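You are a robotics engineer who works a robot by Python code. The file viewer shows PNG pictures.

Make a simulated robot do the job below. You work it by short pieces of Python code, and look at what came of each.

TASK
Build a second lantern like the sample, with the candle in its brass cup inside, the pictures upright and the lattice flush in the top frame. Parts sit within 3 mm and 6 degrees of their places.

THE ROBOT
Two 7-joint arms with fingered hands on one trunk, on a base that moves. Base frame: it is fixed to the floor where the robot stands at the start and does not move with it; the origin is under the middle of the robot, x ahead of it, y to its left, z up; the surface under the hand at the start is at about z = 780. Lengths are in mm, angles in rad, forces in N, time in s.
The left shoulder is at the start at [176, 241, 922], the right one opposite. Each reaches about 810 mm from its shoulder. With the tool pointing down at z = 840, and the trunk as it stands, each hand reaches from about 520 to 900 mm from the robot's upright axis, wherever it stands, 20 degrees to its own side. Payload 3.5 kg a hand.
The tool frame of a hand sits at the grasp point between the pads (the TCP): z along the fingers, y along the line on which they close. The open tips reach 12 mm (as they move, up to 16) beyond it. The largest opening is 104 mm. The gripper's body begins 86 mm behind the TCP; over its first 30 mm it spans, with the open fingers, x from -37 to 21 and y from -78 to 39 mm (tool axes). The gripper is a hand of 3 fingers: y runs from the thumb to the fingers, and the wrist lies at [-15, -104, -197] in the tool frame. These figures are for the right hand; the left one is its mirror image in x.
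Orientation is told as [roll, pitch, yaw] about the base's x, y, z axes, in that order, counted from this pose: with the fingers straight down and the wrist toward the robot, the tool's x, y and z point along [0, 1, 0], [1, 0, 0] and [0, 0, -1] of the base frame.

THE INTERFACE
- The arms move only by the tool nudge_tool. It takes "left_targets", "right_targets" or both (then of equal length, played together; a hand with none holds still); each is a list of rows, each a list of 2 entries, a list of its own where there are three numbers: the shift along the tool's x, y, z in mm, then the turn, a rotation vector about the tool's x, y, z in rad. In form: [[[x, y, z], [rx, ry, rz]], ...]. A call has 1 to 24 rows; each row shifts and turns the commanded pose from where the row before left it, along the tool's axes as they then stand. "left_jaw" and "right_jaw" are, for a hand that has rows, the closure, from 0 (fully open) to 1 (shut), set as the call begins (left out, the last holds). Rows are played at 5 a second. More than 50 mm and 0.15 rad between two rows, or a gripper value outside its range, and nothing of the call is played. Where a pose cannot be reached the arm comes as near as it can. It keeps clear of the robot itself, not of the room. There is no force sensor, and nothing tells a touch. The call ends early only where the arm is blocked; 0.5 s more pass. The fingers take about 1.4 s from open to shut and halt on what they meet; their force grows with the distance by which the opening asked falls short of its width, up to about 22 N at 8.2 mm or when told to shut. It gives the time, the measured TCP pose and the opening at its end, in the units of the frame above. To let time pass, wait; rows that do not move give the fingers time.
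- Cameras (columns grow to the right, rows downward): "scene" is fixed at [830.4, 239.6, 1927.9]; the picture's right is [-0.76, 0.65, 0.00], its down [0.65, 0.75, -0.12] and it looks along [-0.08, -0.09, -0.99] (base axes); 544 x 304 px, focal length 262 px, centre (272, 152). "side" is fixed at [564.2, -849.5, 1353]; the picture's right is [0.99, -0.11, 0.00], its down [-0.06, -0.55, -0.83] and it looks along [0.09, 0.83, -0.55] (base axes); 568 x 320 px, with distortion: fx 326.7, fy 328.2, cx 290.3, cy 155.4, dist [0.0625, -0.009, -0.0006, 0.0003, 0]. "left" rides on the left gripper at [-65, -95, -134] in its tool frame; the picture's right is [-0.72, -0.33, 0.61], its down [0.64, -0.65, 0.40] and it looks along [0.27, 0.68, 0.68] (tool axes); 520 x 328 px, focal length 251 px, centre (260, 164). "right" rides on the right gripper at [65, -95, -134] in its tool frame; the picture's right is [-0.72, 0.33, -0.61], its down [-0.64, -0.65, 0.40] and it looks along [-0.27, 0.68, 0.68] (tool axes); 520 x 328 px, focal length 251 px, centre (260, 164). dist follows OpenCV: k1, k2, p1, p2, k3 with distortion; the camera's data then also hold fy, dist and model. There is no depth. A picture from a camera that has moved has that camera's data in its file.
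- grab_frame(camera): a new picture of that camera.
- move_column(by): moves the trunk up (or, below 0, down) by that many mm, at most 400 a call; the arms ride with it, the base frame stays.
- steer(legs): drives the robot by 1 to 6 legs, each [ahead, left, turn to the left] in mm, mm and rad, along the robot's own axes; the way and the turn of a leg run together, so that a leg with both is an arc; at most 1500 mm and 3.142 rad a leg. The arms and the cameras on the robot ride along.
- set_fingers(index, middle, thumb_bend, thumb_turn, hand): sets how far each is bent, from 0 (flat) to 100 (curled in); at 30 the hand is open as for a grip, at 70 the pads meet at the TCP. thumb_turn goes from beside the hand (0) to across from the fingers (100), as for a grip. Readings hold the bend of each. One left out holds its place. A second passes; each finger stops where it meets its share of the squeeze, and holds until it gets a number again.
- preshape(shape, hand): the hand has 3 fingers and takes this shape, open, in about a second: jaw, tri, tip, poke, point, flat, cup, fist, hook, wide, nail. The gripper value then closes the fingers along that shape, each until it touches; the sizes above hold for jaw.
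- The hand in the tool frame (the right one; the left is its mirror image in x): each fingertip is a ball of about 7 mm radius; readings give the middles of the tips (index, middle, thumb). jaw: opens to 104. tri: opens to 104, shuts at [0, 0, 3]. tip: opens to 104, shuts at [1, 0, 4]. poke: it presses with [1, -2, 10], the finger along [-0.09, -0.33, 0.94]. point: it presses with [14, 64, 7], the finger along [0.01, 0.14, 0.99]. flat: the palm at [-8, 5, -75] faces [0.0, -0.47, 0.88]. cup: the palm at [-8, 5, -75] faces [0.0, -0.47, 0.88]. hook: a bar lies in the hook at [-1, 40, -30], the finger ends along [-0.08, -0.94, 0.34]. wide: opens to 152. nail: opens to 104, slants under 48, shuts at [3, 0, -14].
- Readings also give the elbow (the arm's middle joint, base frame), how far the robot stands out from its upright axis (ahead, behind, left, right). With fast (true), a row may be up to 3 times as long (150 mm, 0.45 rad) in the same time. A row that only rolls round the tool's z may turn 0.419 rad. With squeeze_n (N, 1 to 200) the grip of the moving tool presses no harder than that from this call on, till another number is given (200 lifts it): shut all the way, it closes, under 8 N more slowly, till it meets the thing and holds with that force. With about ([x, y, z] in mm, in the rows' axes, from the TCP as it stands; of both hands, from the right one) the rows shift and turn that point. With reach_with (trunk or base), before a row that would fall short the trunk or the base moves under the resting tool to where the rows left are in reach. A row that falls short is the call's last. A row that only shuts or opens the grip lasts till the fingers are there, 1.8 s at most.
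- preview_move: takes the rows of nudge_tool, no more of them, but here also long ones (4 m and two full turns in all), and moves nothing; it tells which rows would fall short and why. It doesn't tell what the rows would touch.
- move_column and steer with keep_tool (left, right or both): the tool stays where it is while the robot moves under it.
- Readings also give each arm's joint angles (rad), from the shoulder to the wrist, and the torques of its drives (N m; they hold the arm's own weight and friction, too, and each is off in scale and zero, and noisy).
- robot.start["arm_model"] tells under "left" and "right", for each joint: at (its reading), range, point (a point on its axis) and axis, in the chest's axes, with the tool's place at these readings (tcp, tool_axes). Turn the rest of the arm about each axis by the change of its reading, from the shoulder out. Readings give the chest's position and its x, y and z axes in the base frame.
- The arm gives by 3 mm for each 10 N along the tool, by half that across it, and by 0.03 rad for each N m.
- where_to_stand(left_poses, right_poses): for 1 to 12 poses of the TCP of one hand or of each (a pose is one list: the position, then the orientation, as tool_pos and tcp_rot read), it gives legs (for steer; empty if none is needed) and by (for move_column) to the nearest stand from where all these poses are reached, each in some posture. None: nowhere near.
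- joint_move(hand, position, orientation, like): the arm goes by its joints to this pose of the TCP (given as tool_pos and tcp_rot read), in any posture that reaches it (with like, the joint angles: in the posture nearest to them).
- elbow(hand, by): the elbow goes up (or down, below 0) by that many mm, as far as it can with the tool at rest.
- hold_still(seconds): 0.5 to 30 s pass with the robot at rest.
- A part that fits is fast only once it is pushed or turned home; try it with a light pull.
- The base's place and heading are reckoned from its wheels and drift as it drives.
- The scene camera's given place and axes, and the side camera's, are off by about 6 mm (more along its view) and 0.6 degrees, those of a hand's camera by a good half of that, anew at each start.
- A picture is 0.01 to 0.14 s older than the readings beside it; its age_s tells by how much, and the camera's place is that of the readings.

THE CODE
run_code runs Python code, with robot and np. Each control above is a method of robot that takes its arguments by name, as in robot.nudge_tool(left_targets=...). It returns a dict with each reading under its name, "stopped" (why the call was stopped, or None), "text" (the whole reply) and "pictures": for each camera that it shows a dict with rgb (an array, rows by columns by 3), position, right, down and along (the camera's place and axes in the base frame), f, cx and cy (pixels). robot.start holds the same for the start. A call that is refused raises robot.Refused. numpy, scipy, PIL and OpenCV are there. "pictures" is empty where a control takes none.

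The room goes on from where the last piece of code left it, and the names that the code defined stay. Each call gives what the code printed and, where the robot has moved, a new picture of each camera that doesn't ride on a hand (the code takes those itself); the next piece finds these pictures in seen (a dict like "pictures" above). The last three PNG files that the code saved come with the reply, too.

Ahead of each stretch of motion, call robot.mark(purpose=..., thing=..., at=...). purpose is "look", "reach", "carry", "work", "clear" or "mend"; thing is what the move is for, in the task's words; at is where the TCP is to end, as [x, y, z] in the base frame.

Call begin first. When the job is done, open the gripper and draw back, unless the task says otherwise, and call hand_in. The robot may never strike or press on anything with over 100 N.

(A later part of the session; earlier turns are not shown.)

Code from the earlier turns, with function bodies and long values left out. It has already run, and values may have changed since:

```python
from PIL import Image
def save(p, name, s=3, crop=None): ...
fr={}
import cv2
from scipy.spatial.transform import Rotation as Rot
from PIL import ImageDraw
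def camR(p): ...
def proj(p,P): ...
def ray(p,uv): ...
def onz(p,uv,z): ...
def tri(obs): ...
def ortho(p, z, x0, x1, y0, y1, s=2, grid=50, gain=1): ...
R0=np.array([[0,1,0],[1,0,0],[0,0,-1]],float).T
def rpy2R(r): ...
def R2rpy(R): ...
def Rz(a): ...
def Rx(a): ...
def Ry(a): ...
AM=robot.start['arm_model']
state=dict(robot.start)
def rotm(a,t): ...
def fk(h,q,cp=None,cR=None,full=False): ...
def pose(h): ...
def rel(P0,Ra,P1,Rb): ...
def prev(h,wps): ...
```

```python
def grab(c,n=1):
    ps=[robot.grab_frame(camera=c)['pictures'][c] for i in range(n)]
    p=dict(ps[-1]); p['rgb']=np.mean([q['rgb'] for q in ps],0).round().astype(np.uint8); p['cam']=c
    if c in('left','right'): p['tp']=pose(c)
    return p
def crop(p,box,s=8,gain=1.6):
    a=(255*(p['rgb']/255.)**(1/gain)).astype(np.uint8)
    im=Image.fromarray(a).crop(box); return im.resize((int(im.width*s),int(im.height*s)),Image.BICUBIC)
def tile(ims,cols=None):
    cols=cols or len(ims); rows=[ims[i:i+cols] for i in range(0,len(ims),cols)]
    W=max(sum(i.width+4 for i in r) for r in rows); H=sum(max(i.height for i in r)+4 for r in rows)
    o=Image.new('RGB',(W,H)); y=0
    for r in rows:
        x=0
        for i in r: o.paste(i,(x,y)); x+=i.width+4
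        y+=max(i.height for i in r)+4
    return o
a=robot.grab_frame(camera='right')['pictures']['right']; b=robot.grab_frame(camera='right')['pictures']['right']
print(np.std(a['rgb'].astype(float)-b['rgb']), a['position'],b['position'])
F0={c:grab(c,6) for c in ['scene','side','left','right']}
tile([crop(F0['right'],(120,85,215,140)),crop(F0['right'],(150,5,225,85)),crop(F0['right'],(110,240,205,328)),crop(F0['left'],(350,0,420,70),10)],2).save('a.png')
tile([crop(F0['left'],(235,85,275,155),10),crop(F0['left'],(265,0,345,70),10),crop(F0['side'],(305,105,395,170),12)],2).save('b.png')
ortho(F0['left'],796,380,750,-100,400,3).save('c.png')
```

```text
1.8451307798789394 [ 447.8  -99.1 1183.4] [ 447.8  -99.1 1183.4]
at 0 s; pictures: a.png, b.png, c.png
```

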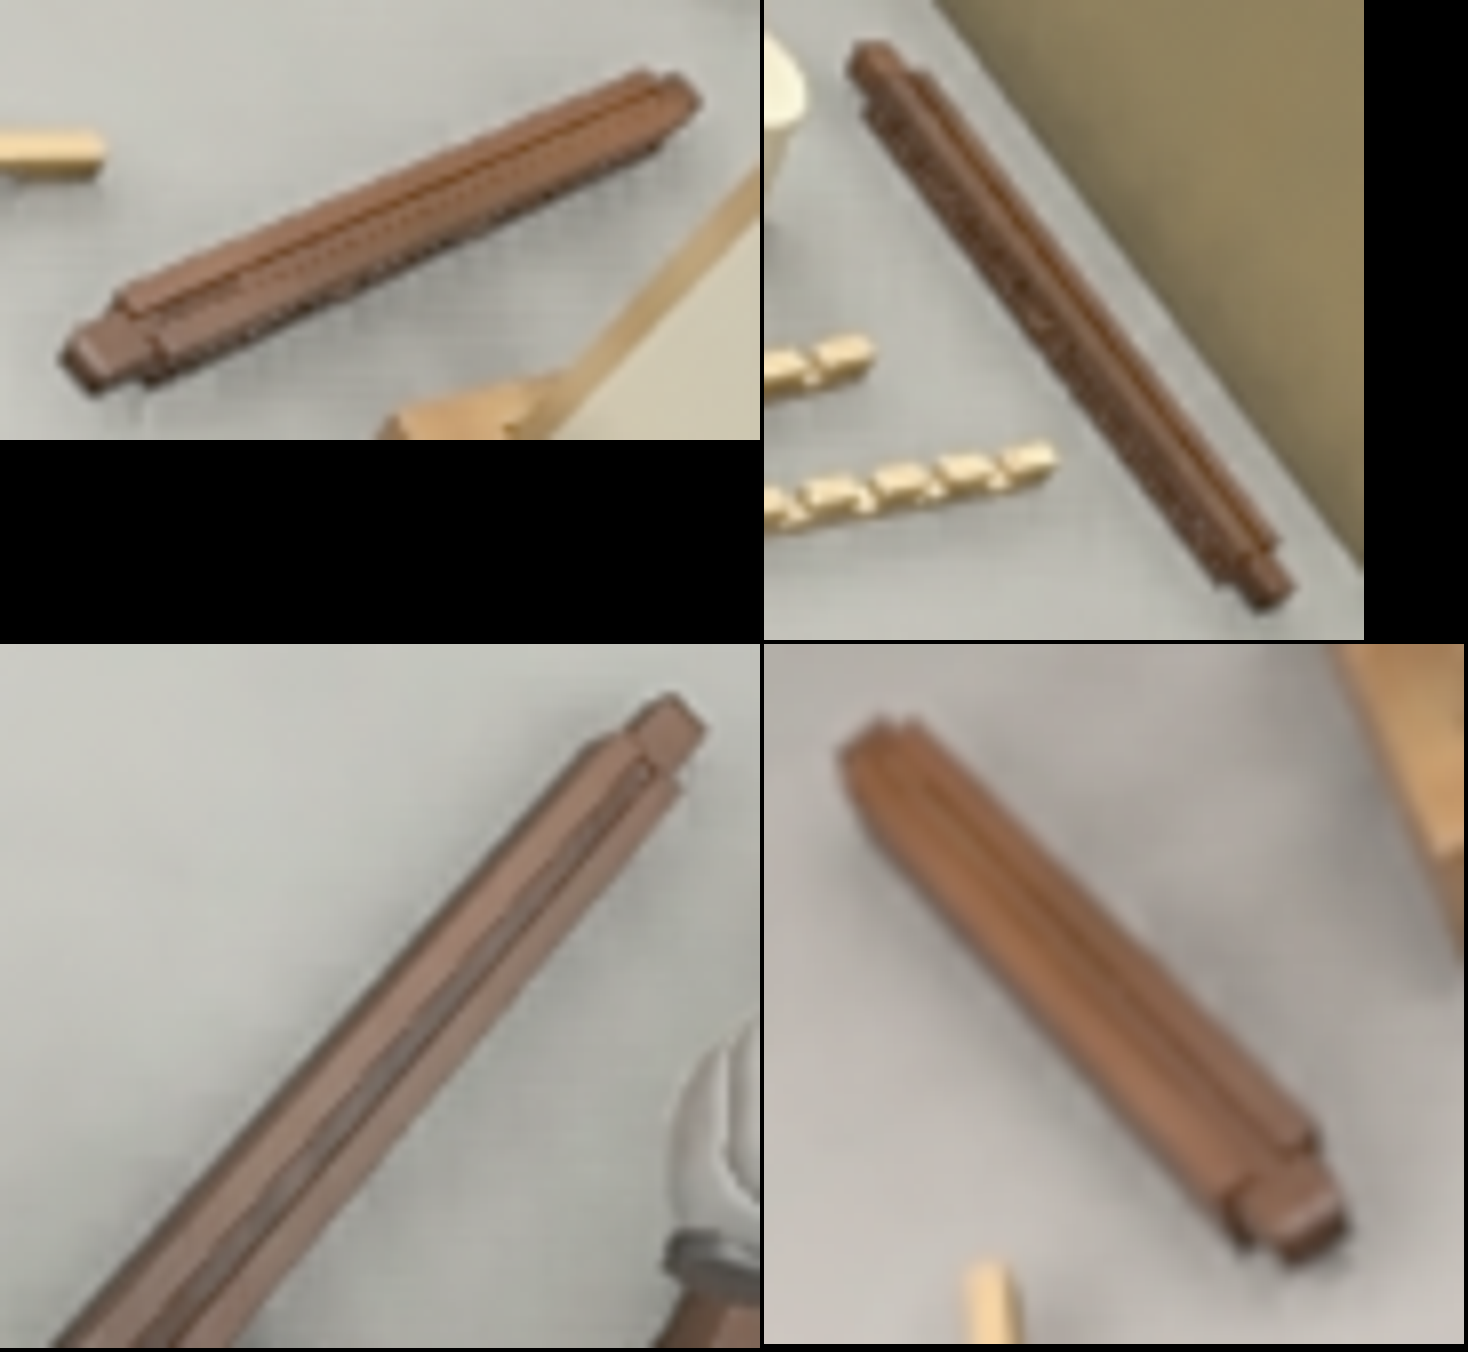

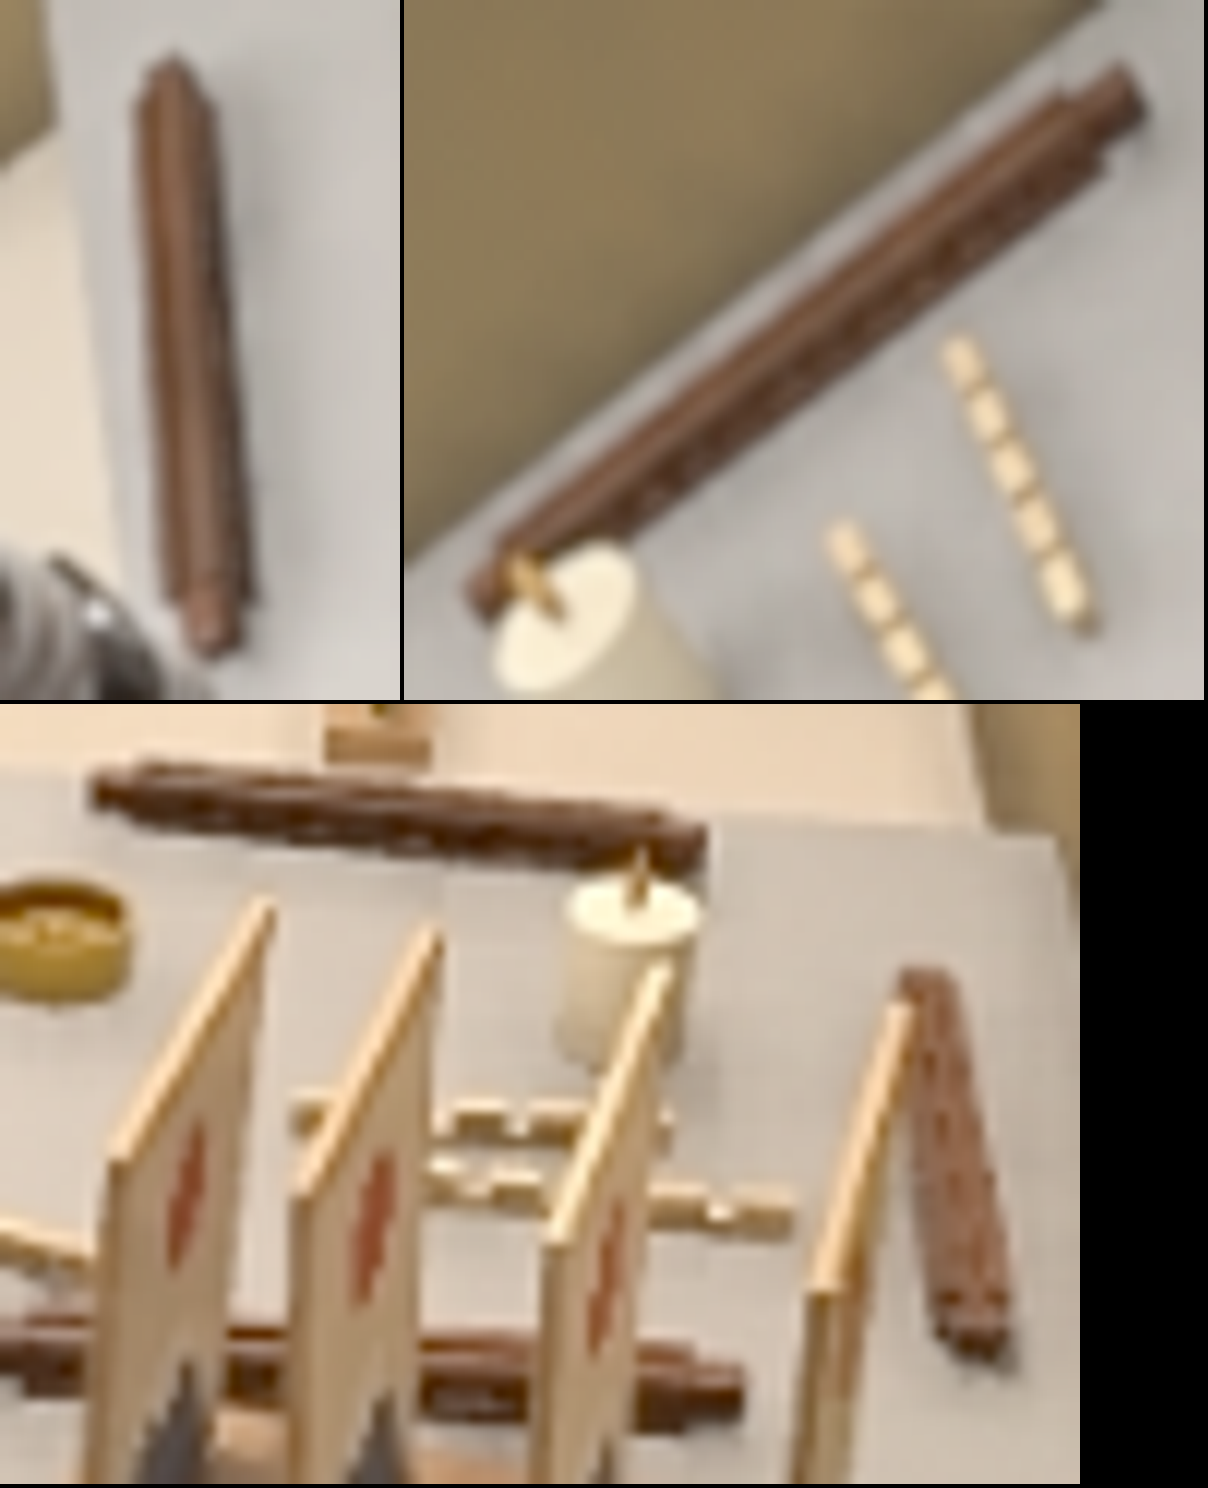

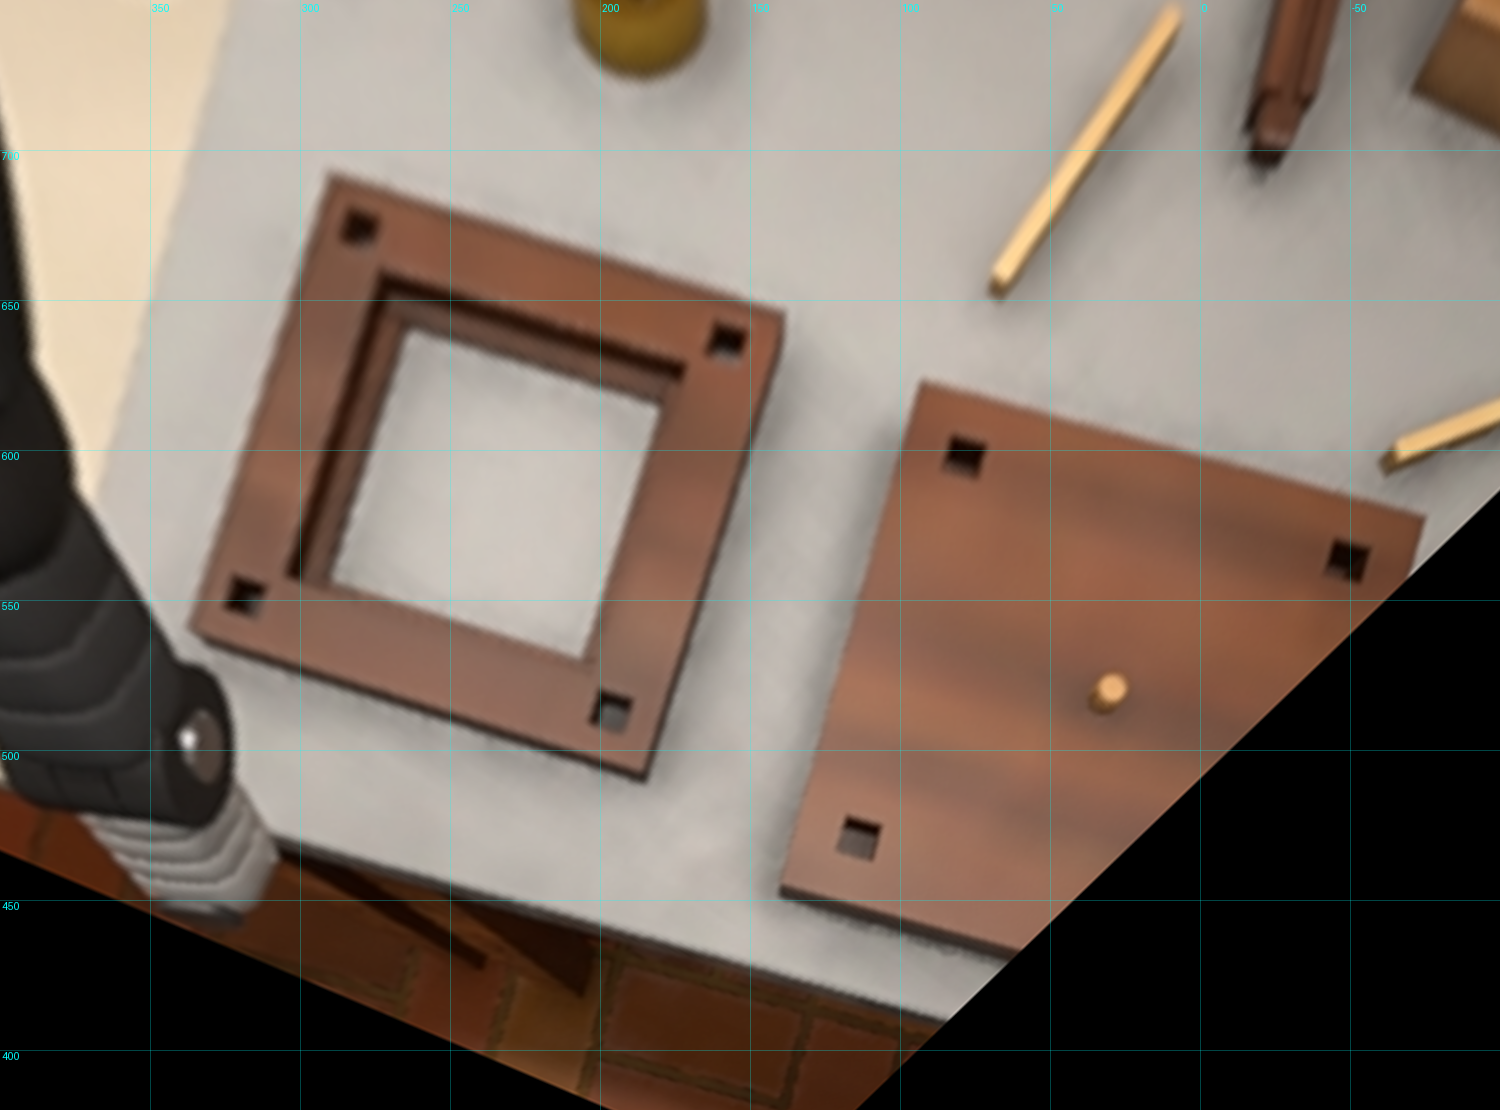

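```python
lib=r'''
import numpy as np, cv2
from scipy.spatial.transform import Rotation as Rot
from scipy.optimize import least_squares
from scipy.ndimage import map_coordinates
from PIL import Image, ImageDraw
def T_(R=None,t=None):
    M=np.eye(4)
    if R is not None: M[:3,:3]=R
    if t is not None: M[:3,3]=t
    return M
def inv(M): return T_(M[:3,:3].T,-M[:3,:3].T@M[:3,3])
def app(M,P): return np.asarray(P,float)@M[:3,:3].T+M[:3,3]
def rv(v):
    t=np.sqrt(v[0]**2+v[1]**2+v[2]**2)
    if t<1e-12: return np.eye(3)
    a=np.asarray(v)/t; K=np.array([[0,-a[2],a[1]],[a[2],0,-a[0]],[-a[1],a[0],0]]); return np.eye(3)+np.sin(t)*K+(1-np.cos(t))*K@K
def d6(x): return T_(rv(np.radians(x[3:6])),x[:3])   # mm, deg
def to6(M): return np.r_[M[:3,3],np.degrees(Rot.from_matrix(M[:3,:3]).as_rotvec())]
class Model:
    """fn(dims)-> (boxes [(sign,x0,x1,y0,y1,z0,z1)], cylinders [(r,z0,z1,solid)])"""
    def __init__(s,fn,dims,step=2.0):
        s.fn=fn; s.dims=dict(dims); s.step=step; s.build()
    def build(s):
        B,C=s.fn(s.dims); B=np.array(B,float).reshape(-1,7); s.C=C
        s.src=[];bp=[]
        for a in range(3):
            v=B[:,1+2*a:3+2*a].ravel().round(4); u,i=np.unique(v,return_index=True); bp.append(u); s.src.append(i)
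        I=[];D=[];s.solid=[]
        if len(B):
            mid=[(b[1:]+b[:-1])/2 for b in bp]; G=np.stack(np.meshgrid(*mid,indexing='ij'),-1); occ=np.zeros(G.shape[:3],bool)
            for b in B:
                m=np.all((G>b[1::2])&(G<b[2::2]),-1); occ[m]=b[0]>0
            o=np.pad(occ,1).astype(int)
            for a in range(3):
                b_,c_=[k for k in range(3) if k!=a]; oo=np.transpose(o,(a,b_,c_))[1:-1]
                cnt=oo[:,:-1,:-1]+oo[:,1:,:-1]+oo[:,:-1,1:]+oo[:,1:,1:]; E=(cnt%2==1)
                for j in range(E.shape[1]):
                    for k in range(E.shape[2]):
                        i=0
                        while i<E.shape[0]:
                            if not E[i,j,k]: i+=1; continue
                            i2=i
                            while i2+1<E.shape[0] and E[i2+1,j,k]: i2+=1
                            L=bp[a][i2+1]-bp[a][i]; n=max(1,int(round((L-2)/s.step)))
                            if L>2.5:
                                for t in (1.2+(L-2.4)*(np.arange(n)+.5)/n)/L:
                                    lo=[0,0,0];hi=[0,0,0];lo[a]=i;hi[a]=i2+1;lo[b_]=hi[b_]=j;lo[c_]=hi[c_]=k
                                    I.append(lo+hi+[t]); D.append(np.eye(3)[a])
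                            i=i2+1
            left=occ.copy()
            while left.any():
                i,j,k=np.argwhere(left)[0]; i2,j2,k2=i+1,j+1,k+1
                while k2<occ.shape[2] and occ[i:i2,j:j2,k2].all(): k2+=1
                while j2<occ.shape[1] and occ[i:i2,j2,k:k2].all(): j2+=1
                while i2<occ.shape[0] and occ[i2,j:j2,k:k2].all(): i2+=1
                left[i:i2,j:j2,k:k2]=False; s.solid.append([bp[0][i],bp[1][j],bp[2][k],bp[0][i2],bp[1][j2],bp[2][k2]])
        s.solid=np.array(s.solid).reshape(-1,6); s.I=np.array(I).reshape(-1,7); s.ang=[]
        for r,z0,z1,sol in C:
            n=max(12,int(2*np.pi*r/s.step)); a=np.arange(n)*2*np.pi/n; s.ang.append(a)
            for z in (z0,z1): D+=list(np.c_[-np.sin(a),np.cos(a),0*a])
        s.D=np.array(D); s.P=s.pts(s.dims)
    def pts(s,dims):
        B,C=s.fn(dims); B=np.array(B,float).reshape(-1,7); out=[]
        if len(s.I):
            bp=[B[:,1+2*a:3+2*a].ravel()[s.src[a]] for a in range(3)]; I=s.I[:,:6].astype(int); t=s.I[:,6]
            out.append(np.stack([bp[a][I[:,a]]*(1-t)+bp[a][I[:,3+a]]*t for a in range(3)],1))
        for (r,z0,z1,sol),a in zip(C,s.ang):
            for z in (z0,z1): out.append(np.c_[r*np.cos(a),r*np.sin(a),z+0*a])
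        return np.vstack(out)
    def hides(s,c,P,eps=0.06):
        d=P-c; hid=np.zeros(len(P),bool); d=np.where(np.abs(d)<1e-9,1e-9,d)
        for b in s.solid:
            t0=(b[:3]+eps-c)/d; t1=(b[3:]-eps-c)/d
            a=np.minimum(t0,t1).max(1); e=np.maximum(t0,t1).min(1); hid|=(a<e)&(a<1)&(e>0)
        for r,z0,z1,sol in s.C:
            A=d[:,0]**2+d[:,1]**2; Bq=c[0]*d[:,0]+c[1]*d[:,1]; 
            disc=Bq**2-A*(c[0]**2+c[1]**2-(r-eps)**2); ok=disc>0; sq=np.sqrt(np.abs(disc)); ta=(-Bq-sq)/A; tb=(-Bq+sq)/A
            t0=(z0+eps-c[2])/d[:,2]; t1=(z1-eps-c[2])/d[:,2]; tl=np.minimum(t0,t1); th=np.maximum(t0,t1)
            if sol: a=np.maximum(ta,tl); e=np.minimum(tb,th); hid|=ok&(a<e)&(a<1)&(e>0)
            else: hid|=ok&(ta>tl)&(ta<th)&(ta<1)&(ta>0)
        return hid
def camT(p):
    M=np.array([p['right'],p['down'],p['along']],float); u,s,vt=np.linalg.svd(M); return T_((u@vt).T,p['position'])
def pj(p,q):
    x=q[...,0]/q[...,2]; y=q[...,1]/q[...,2]
    if p.get('dist') is not None:
        k1,k2,p1,p2,k3=p['dist']; r2=x*x+y*y; g=1+k1*r2+k2*r2*r2+k3*r2**3
        x,y=x*g+2*p1*x*y+p2*(r2+2*x*x), y*g+p1*(r2+2*y*y)+2*p2*x*y
    return np.stack([p['f']*x+p['cx'],p.get('fy',p['f'])*y+p['cy']],-1)
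def visible(p,m,M,occ=()):
    # M: model in camera frame; occ: [(model, M_in_cam)]
    q=app(M,m.P); ok=q[:,2]>20; uv=pj(p,np.where(ok[:,None],q,[0,0,1.])); H,W=p['rgb'].shape[:2]
    ok&=(uv[:,0]>2)&(uv[:,0]<W-2)&(uv[:,1]>2)&(uv[:,1]<H-2)
    if not ok.any(): return ok,uv
    ok&=~m.hides(inv(M)[:3,3],m.P)
    for m2,M2 in occ:
        Mi=inv(M2); ok&=~m2.hides(Mi[:3,3],app(Mi,q),eps=0.15)
    if p.get('mask') is not None:
        ok&=~p['mask'][np.clip(uv[:,1].astype(int),0,H-1),np.clip(uv[:,0].astype(int),0,W-1)]
    return ok,uv
def search(p,m,M,rng=3,occ=(),thr=5,sel=None):
    ok,uv=visible(p,m,M,occ)
    if sel is not None: ok&=sel
    idx=np.where(ok)[0]
    if len(idx)==0: return idx,np.zeros((0,2)),np.zeros((0,2)),np.zeros(0)
    uv=uv[idx]; t=pj(p,app(M,m.P[idx]+m.D[idx]))-uv; L=np.linalg.norm(t,axis=1); t/=L[:,None]+1e-9; n=np.c_[-t[:,1],t[:,0]]
    if 'fl' not in p: p['fl']=p['rgb'].astype(np.float32)
    ss=np.arange(-rng-1,rng+1.01,.25); prof=0
    for k in(-.8,0,.8):
        X=(uv[:,None,:]+ss[None,:,None]*n[:,None,:]+k*t[:,None,:]-.5).astype(np.float32)
        prof=prof+cv2.remap(p['fl'],X[...,0],X[...,1],cv2.INTER_CUBIC,borderMode=cv2.BORDER_REPLICATE)/3
    g=np.linalg.norm(prof[:,4:]-prof[:,:-4],axis=2)/1.732; s2=ss[2:-2]
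    pk=(g[:,1:-1]>=g[:,:-2])&(g[:,1:-1]>=g[:,2:]); sc=np.where(pk,np.sqrt(g[:,1:-1])*np.exp(-.5*(s2[1:-1]/(rng*.6))**2),0)
    j=sc.argmax(1)+1; r=np.arange(len(idx)); a,b,c=g[r,j-1],g[r,j],g[r,j+1]
    off=s2[j]+.25*np.clip(.5*(a-c)/(a-2*b+c-1e-9),-1,1); good=(sc.max(1)>0)&(b>thr)
    w=np.sqrt(np.clip(b/25,0,1)*np.clip(L*m.step/1.5,0,1))
    return idx[good],(uv+off[:,None]*n)[good],n[good],w[good]
def overlay(p,items,s=4,box=None,gain=1.4,pad=12,occ=True,maxw=1500,r=0.8):
    pts=[]
    for i,(m,M) in enumerate(items):
        ok,uv=visible(p,m,M,[it for k,it in enumerate(items) if k!=i] if occ else ()); pts.append(uv[ok])
    H,W=p['rgb'].shape[:2]
    if box is None:
        A=np.vstack(pts)
        box=(0,0,W,H) if len(A)==0 else (max(0,int(A[:,0].min()-pad)),max(0,int(A[:,1].min()-pad)),min(W,int(A[:,0].max()+pad)),min(H,int(A[:,1].max()+pad)))
    s=min(s,maxw/(box[2]-box[0]))
    a=(255*(p['rgb']/255.)**(1/gain)).astype(np.uint8); im=Image.fromarray(a).crop(box); im=im.resize((int(im.width*s),int(im.height*s)),Image.BICUBIC); d=ImageDraw.Draw(im)
    cols=[(0,255,0),(0,255,255),(255,0,255),(255,255,0),(255,60,60),(80,80,255)]
    for k,uv in enumerate(pts):
        for u,v in (uv-box[:2])*s: d.ellipse([u-r,v-r,u+r,v+r],fill=cols[k%6])
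    d.text((2,2),'%s x%.2f'%(str(box),s),fill=(255,255,255))
    return im
def gfit(x0,sig,terms,rngs=(4,3,2,1.5),thr=5,fs=0.35,verbose=True,xp=None,wt=1.0):
    """terms(x)-> list of (pic, model, M_in_cam, dims or None, occ, sel); sig prior sigmas"""
    x=np.array(x0,float); xp=x.copy() if xp is None else np.array(xp,float); sig=np.array(sig,float)
    for rng in rngs:
        ts=terms(x)
        for t in ts:
            if t[3] is not None and any(abs(t[3][k]-t[1].dims[k])>1e-6 for k in t[3]): t[1].dims.update(t[3]); t[1].build()
        obs=[search(t[0],t[1],t[2],rng,t[4] if len(t)>4 else (),thr,t[5] if len(t)>5 else None) for t in ts]
        def res(x):
            o=[];cache={}
            for t,(idx,uv,n,w) in zip(terms(x),obs):
                if t[3] is None: P=t[1].P
                else:
                    if id(t[1]) not in cache: cache[id(t[1])]=t[1].pts({**t[1].dims,**t[3]})
                    P=cache[id(t[1])]
                o.append(((pj(t[0],app(t[2],P[idx]))-uv)*n).sum(1))
            return o
        W=np.concatenate([o[3] for o in obs]); f=max(fs,rng*.22)
        for it in range(4):
            r0=np.concatenate(res(x))
            if it in(0,2):
                J=np.zeros((len(r0),len(x)))
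                for k in range(len(x)):
                    if sig[k]>0:
                        xx=x.copy(); xx[k]+=1e-3; J[:,k]=(np.concatenate(res(xx))-r0)/1e-3
            ww=wt*W**2/(1+(r0/f)**2)/0.6**2; pr=1/np.maximum(sig,1e-6)**2
            Hs=J.T@(J*ww[:,None])+np.diag(pr); x=x-np.linalg.solve(Hs,J.T@(ww*r0)+pr*(x-xp))
    rs=res(x); sd=np.sqrt(np.diag(np.linalg.inv(Hs)))
    for t in terms(x):
        if t[3] is not None: t[1].dims.update(t[3]); t[1].build()
    if verbose: print('fit',' '.join('%d:%.2f'%(len(r),np.median(np.abs(r))) if len(r) else '0' for r in rs))
    return x,sd
'''
open('lib.py','w').write(lib); exec(lib)
def f_base(d):
    a,c,m,t=d['a']/2,d['c'],d['m']/2,d['t']
    return [(1,-a,a,-a,a,-t,0)]+[(-1,sx*c-m,sx*c+m,sy*c-m,sy*c+m,-d['md'],1) for sx in(-1,1) for sy in(-1,1)],[(d['pr'],0,d['ph'],1)]
def f_frame(d):
    a,c,m,t,o,i=d['a']/2,d['c'],d['m']/2,d['t'],d['o']/2,d['i']/2
    return [(1,-a,a,-a,a,-t,0),(-1,-o,o,-o,o,-d['r'],1),(-1,-i,i,-i,i,-t-1,1)]+[(-1,sx*c-m,sx*c+m,sy*c-m,sy*c+m,-t-1,1) for sx in(-1,1) for sy in(-1,1)],[]
mBase=Model(f_base,dict(a=174,c=66,m=12,t=16,md=14,pr=4.5,ph=10))
mFrame=Model(f_frame,dict(a=158,c=64,m=11.5,t=15,o=106,i=92,r=9))
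CAL={c:np.eye(4) for c in ['scene','side','left','right']}
def cT(p): return camT(p)@CAL[p['cam']]
def plan(x,y,z,yaw): return T_(Rz(yaw),[x,y,z])
p=F0['left']
x,sd=gfit([515,33,796,-15, 592,237,796,-17],[9,9,9,3]*2,lambda x:[(p,mBase,inv(cT(p))@plan(*x[:4]),None),(p,mFrame,inv(cT(p))@plan(*x[4:8]),None)],rngs=(5,4,3,2))
print(x,sd)
Wb=plan(*x[:4]);Wf=plan(*x[4:8])
overlay(p,[(mBase,inv(cT(p))@Wb),(mFrame,inv(cT(p))@Wf)],6).save('a.png')
```

```text
fit 388:0.18 1156:0.19
[515.48  33.19 798.38 -15.4  590.91 237.2  799.38 -17.39] [0.12 0.1  0.24 0.06 0.13 0.07 0.23 0.06]
at 0 s; pictures: a.png
```

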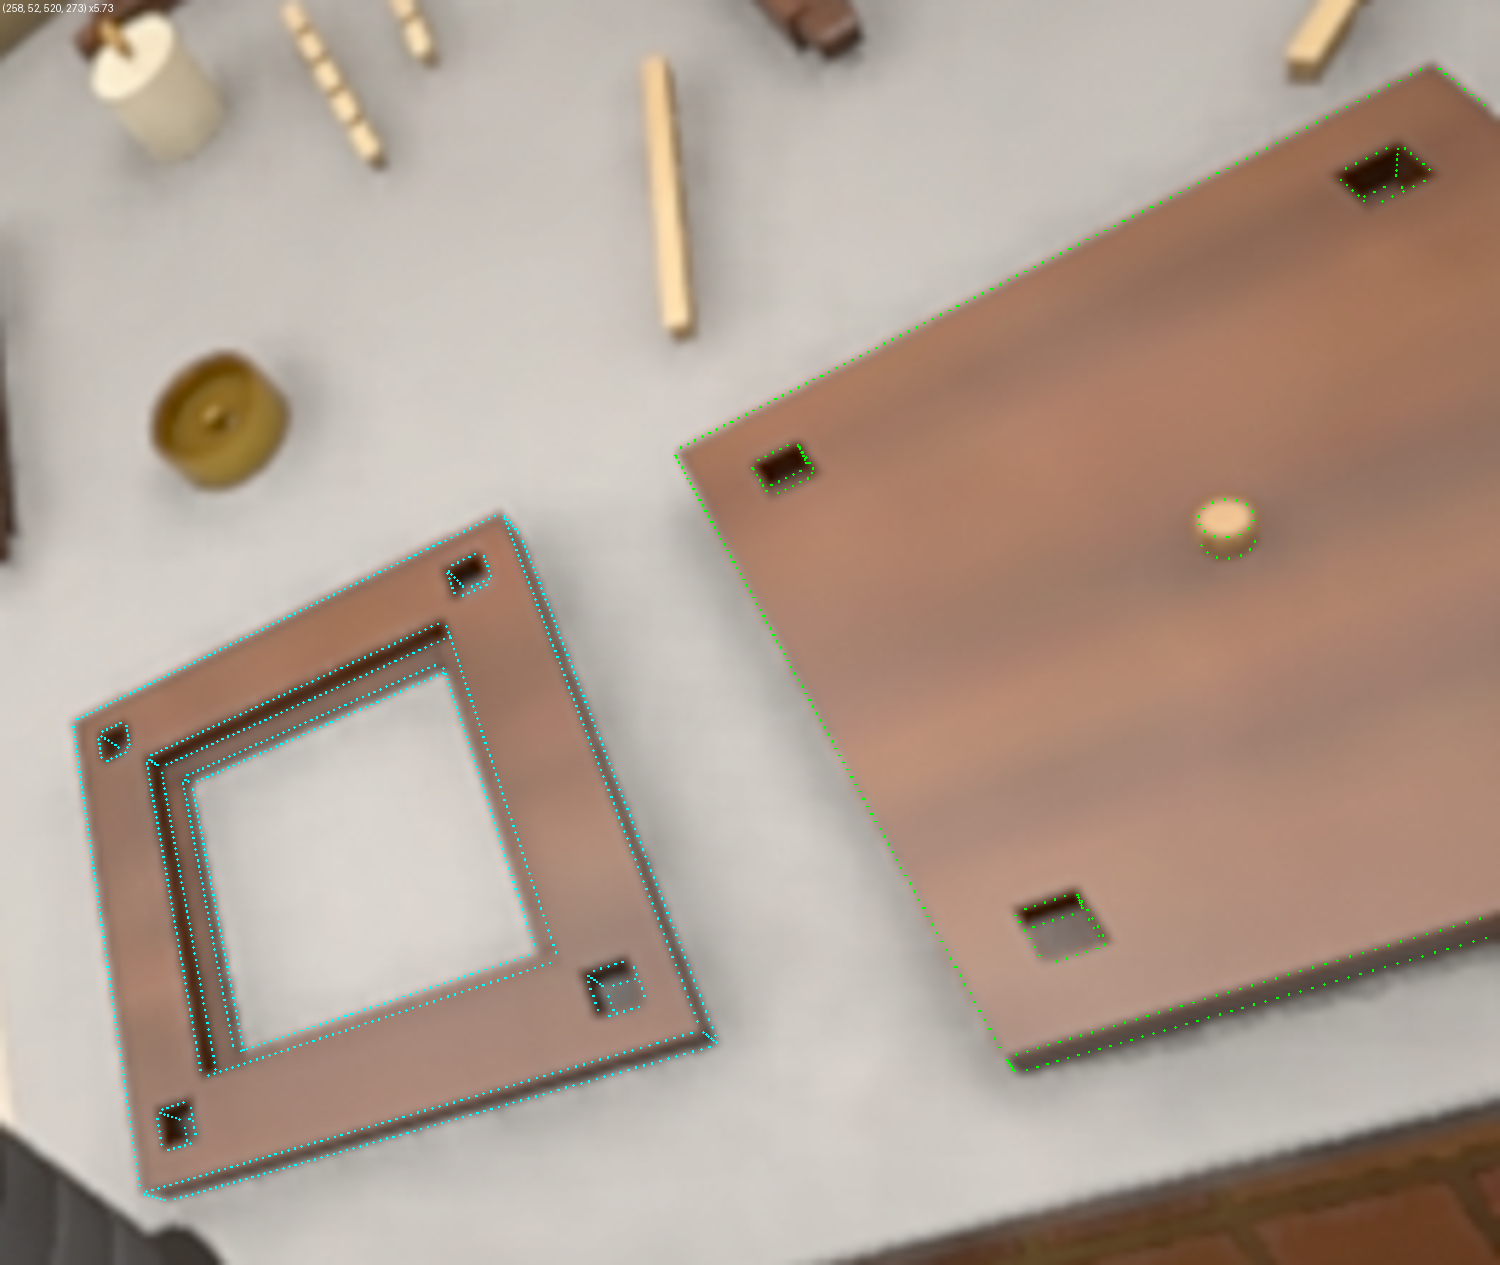

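```python
def f_post(d):
    w,L,t,g=d['w']/2,d['L']/2,d['tw']/2,d['gw']/2
    return [(1,-w,w,-w,w,-L,L),(1,-t,t,-t,t,L,L+d['tl']),(1,-t,t,-t,t,-L-d['tl'],-L),(-1,w-d['gd'],w+1,-g,g,-L,L),(-1,-g,g,w-d['gd'],w+1,-L,L)],[]
def f_strip(d):
    L,w,h,n=d['L']/2,d['w']/2,d['h']/2,d['n']/2
    return [(1,-L,L,-w,w,-h,h)]+[(-1,k*d['p']-n,k*d['p']+n,-w-1,w+1,0,h+1) for k in(-1.5,-.5,.5,1.5)],[]
def f_panel(d): return [(1,-d['t']/2,d['t']/2,-d['W']/2,d['W']/2,0,d['H'])],[]
def f_rack(d): return [(1,-d['a']/2,d['a']/2,-d['b']/2,d['b']/2,0,d['h'])],[]
def f_cup(d): return [],[(d['ro'],0,d['h'],0),(d['ri'],d['fl'],d['h'],0),(d['rh'],d['fl']-.01,d['fl'],0)]
def f_candle(d): return [],[(d['r'],0,d['h'],1)]
mPost=Model(f_post,dict(w=18.5,L=168,tw=11,tl=12,gw=6,gd=3.4),2.5)
mStrip=Model(f_strip,dict(L=105,w=6,h=9,n=6.5,p=21),2)
mPanel=Model(f_panel,dict(t=5,W=120,H=166),3)
mRack=Model(f_rack,dict(a=195,b=140,h=25),4)
mCup=Model(f_cup,dict(ro=23,ri=19.5,h=22,fl=12,rh=5),2)
mCandle=Model(f_candle,dict(r=19,h=48),2)
# triangulate few points
S,SD,Lc,Rc=F0['scene'],F0['side'],F0['left'],F0['right']
print('panel top L',tri([(Rc,(1378/6,541/6)),(SD,(150+708/4,70+207/4)),(S,(160+356/5,525/5))]))
print('candle top',tri([(Rc,(872/6,78/6)),(SD,(150+831/4,70+209/4)),(Lc,(845/3,185/3)),(S,(160+392/5,887/5))]))
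print('cup top',tri([(Rc,(243/6,85/6)),(SD,(150+638/4,70+208/4)),(Lc,(884/3,371/3))]))
print('sample top corner',tri([(SD,(160+893/8,140+120/8)),(S,(160+343/5,183/5)),(Rc,(955/3,790/3))]))
print('rack corner top',tri([(Rc,(1243/6,1213/6)),(SD,(150+600/4,70+484/4))]))
print('rack corner top2',tri([(Rc,(1020/6,820/6)),(Lc,(1252/3,62/3))]))
print('panel top R',tri([(SD,(150+660/4,70+291/4)),(S,(160+323/5,378/5))]))
print('s8',onz(SD,(160+148/8,140+890/8),788),onz(SD,(160+132/8,140+630/8),788),onz(S,(160+616/5,192/5),788),onz(S,(160+575/5,158/5),788))
```

```text
panel top L (array([751.43, -94.52, 948.68]), [array([ 3.17, -0.92]), array([-1.57,  0.89]), array([0.16, 0.86])])
candle top (array([914.84, 123.86, 823.77]), [array([-0.35, -0.06]), array([-1.87,  1.07]), array([-0.17, -2.63]), array([-0.33,  1.21])])
cup top (array([753.43, 186.9 , 802.41]), [array([-0.63, -2.35]), array([-0.65,  1.23]), array([-0.62, -0.96])])
sample top corner (array([ 590.41, -294.74,  985.18]), [array([-0.86,  0.12]), array([-0.14,  0.5 ]), array([1.14, 0.03])])
rack corner top (array([ 668.08, -194.44,  803.79]), [array([ 1.27, -2.79]), array([-1.63,  1.13])])
rack corner top2 (array([724.09, -73.82, 817.35]), [array([-0.5 ,  1.07]), array([-1.15, -0.54])])
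panel top R (array([ 697.06, -199.26,  948.55]), [array([-0.2 , -0.02]), array([-0.11,  0.06])])
s8 [ 378.82 -347.59  788.  ] [ 357.15 -247.41  788.  ] [ 356.38 -234.04  788.  ] [ 363.29 -284.11  788.  ]
at 0 s; pictures: none, as the robot has not moved
```

```python
lib2=r'''
class Par:
    def __init__(s): s.x=[];s.sig=[];s.xp=[];s.k={}
    def add(s,name,v,sig,prior=None):
        v=np.atleast_1d(np.array(v,float)); sig=np.broadcast_to(np.array(sig,float),v.shape)
        s.k[name]=slice(len(s.x),len(s.x)+len(v)); s.x+=list(v); s.sig+=list(sig); s.xp+=list(v if prior is None else np.broadcast_to(prior,v.shape))
    def get(s,x,name): return np.asarray(x)[s.k[name]]
'''
exec(lib2)
# lying post: local z along azimuth a, groove +x up, groove +y = z cross x  -> to the right of the azimuth
def lie_post(x,y,a,zt): 
    z=np.array([np.cos(np.radians(a)),np.sin(np.radians(a)),0]); X=np.array([0,0,1.]); return T_(np.c_[X,np.cross(z,X),z],[x,y,zt])
def objT(kind,v,zt,D):
    if kind=='base': return plan(v[0],v[1],zt+D['base']['t'],v[2])
    if kind=='frame': return plan(v[0],v[1],zt+D['frame']['t'],v[2])
    if kind=='post': return lie_post(v[0],v[1],v[2],zt+D['post']['w']/2)
    if kind=='stripU': return plan(v[0],v[1],zt+D['strip']['h']/2,v[2])
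    if kind=='stripD': return plan(v[0],v[1],zt+D['strip']['h']/2,v[2])@T_(Rx(180))
    if kind in('cup','candle','rack'): return plan(v[0],v[1],zt,v[2])
    if kind=='panel': return plan(v[0],v[1],zt+v[3],v[2])
    if kind=='sframe': return plan(v[0],v[1],zt+v[3],v[2])
MOD=dict(base=mBase,frame=mFrame,post=mPost,strip=mStrip,cup=mCup,candle=mCandle,rack=mRack,panel=mPanel)
def mk(kind): return {'stripU':'strip','stripD':'strip','sframe':'frame'}.get(kind,kind)
OBJ=dict(base=('base',[514,34,-15.3]),frame=('frame',[590,239,-17.3]),
 A=('post',[987,41,-105]),B=('post',[884,264,-20.5]),C=('post',[800,-43,-13.5]),D=('post',[509,-198,-10.5]),
 s1=('stripU',[864,78,-12.5]),s2=('stripU',[885,34,-18]),s3=('stripD',[704,42,-32]),s4=('stripD',[621,-112,-70]),
 s5=('stripD',[826,-336,-6]),s6=('stripD',[724,-410,-101.5]),s7=('stripU',[649,-387,-79.5]),s8=('stripU',[368,-297,-78]),
 cup=('cup',[755,189,0]),candle=('candle',[917,124,0]),rack=('rack',[785,-178,-27]),
 p1=('panel',[724,-147,-27,5]),p2=('panel',[767,-169,-27,5]),p3=('panel',[810,-191,-27,5]),p4=('panel',[853,-213,-27,5]),
 sbase=('base',[500,-360,-6]),sframe=('sframe',[500,-360,-6,203]))
ZT=781.
def DIMS(): return {k:dict(m.dims) for k,m in MOD.items()}
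def items(p,names=None):
    D=DIMS(); Ci=inv(cT(p)); return [(MOD[mk(k)],Ci@objT(k,v,ZT,D)) for n,(k,v) in OBJ.items() if names is None or n in names]
overlay(F0['right'],items(F0['right']),3).save('a.png')
overlay(F0['side'],items(F0['side']),6).save('b.png')
overlay(F0['left'],items(F0['left']),5,box=(230,0,520,180)).save('c.png')
```

```text
at 0 s; pictures: a.png, b.png, c.png
```

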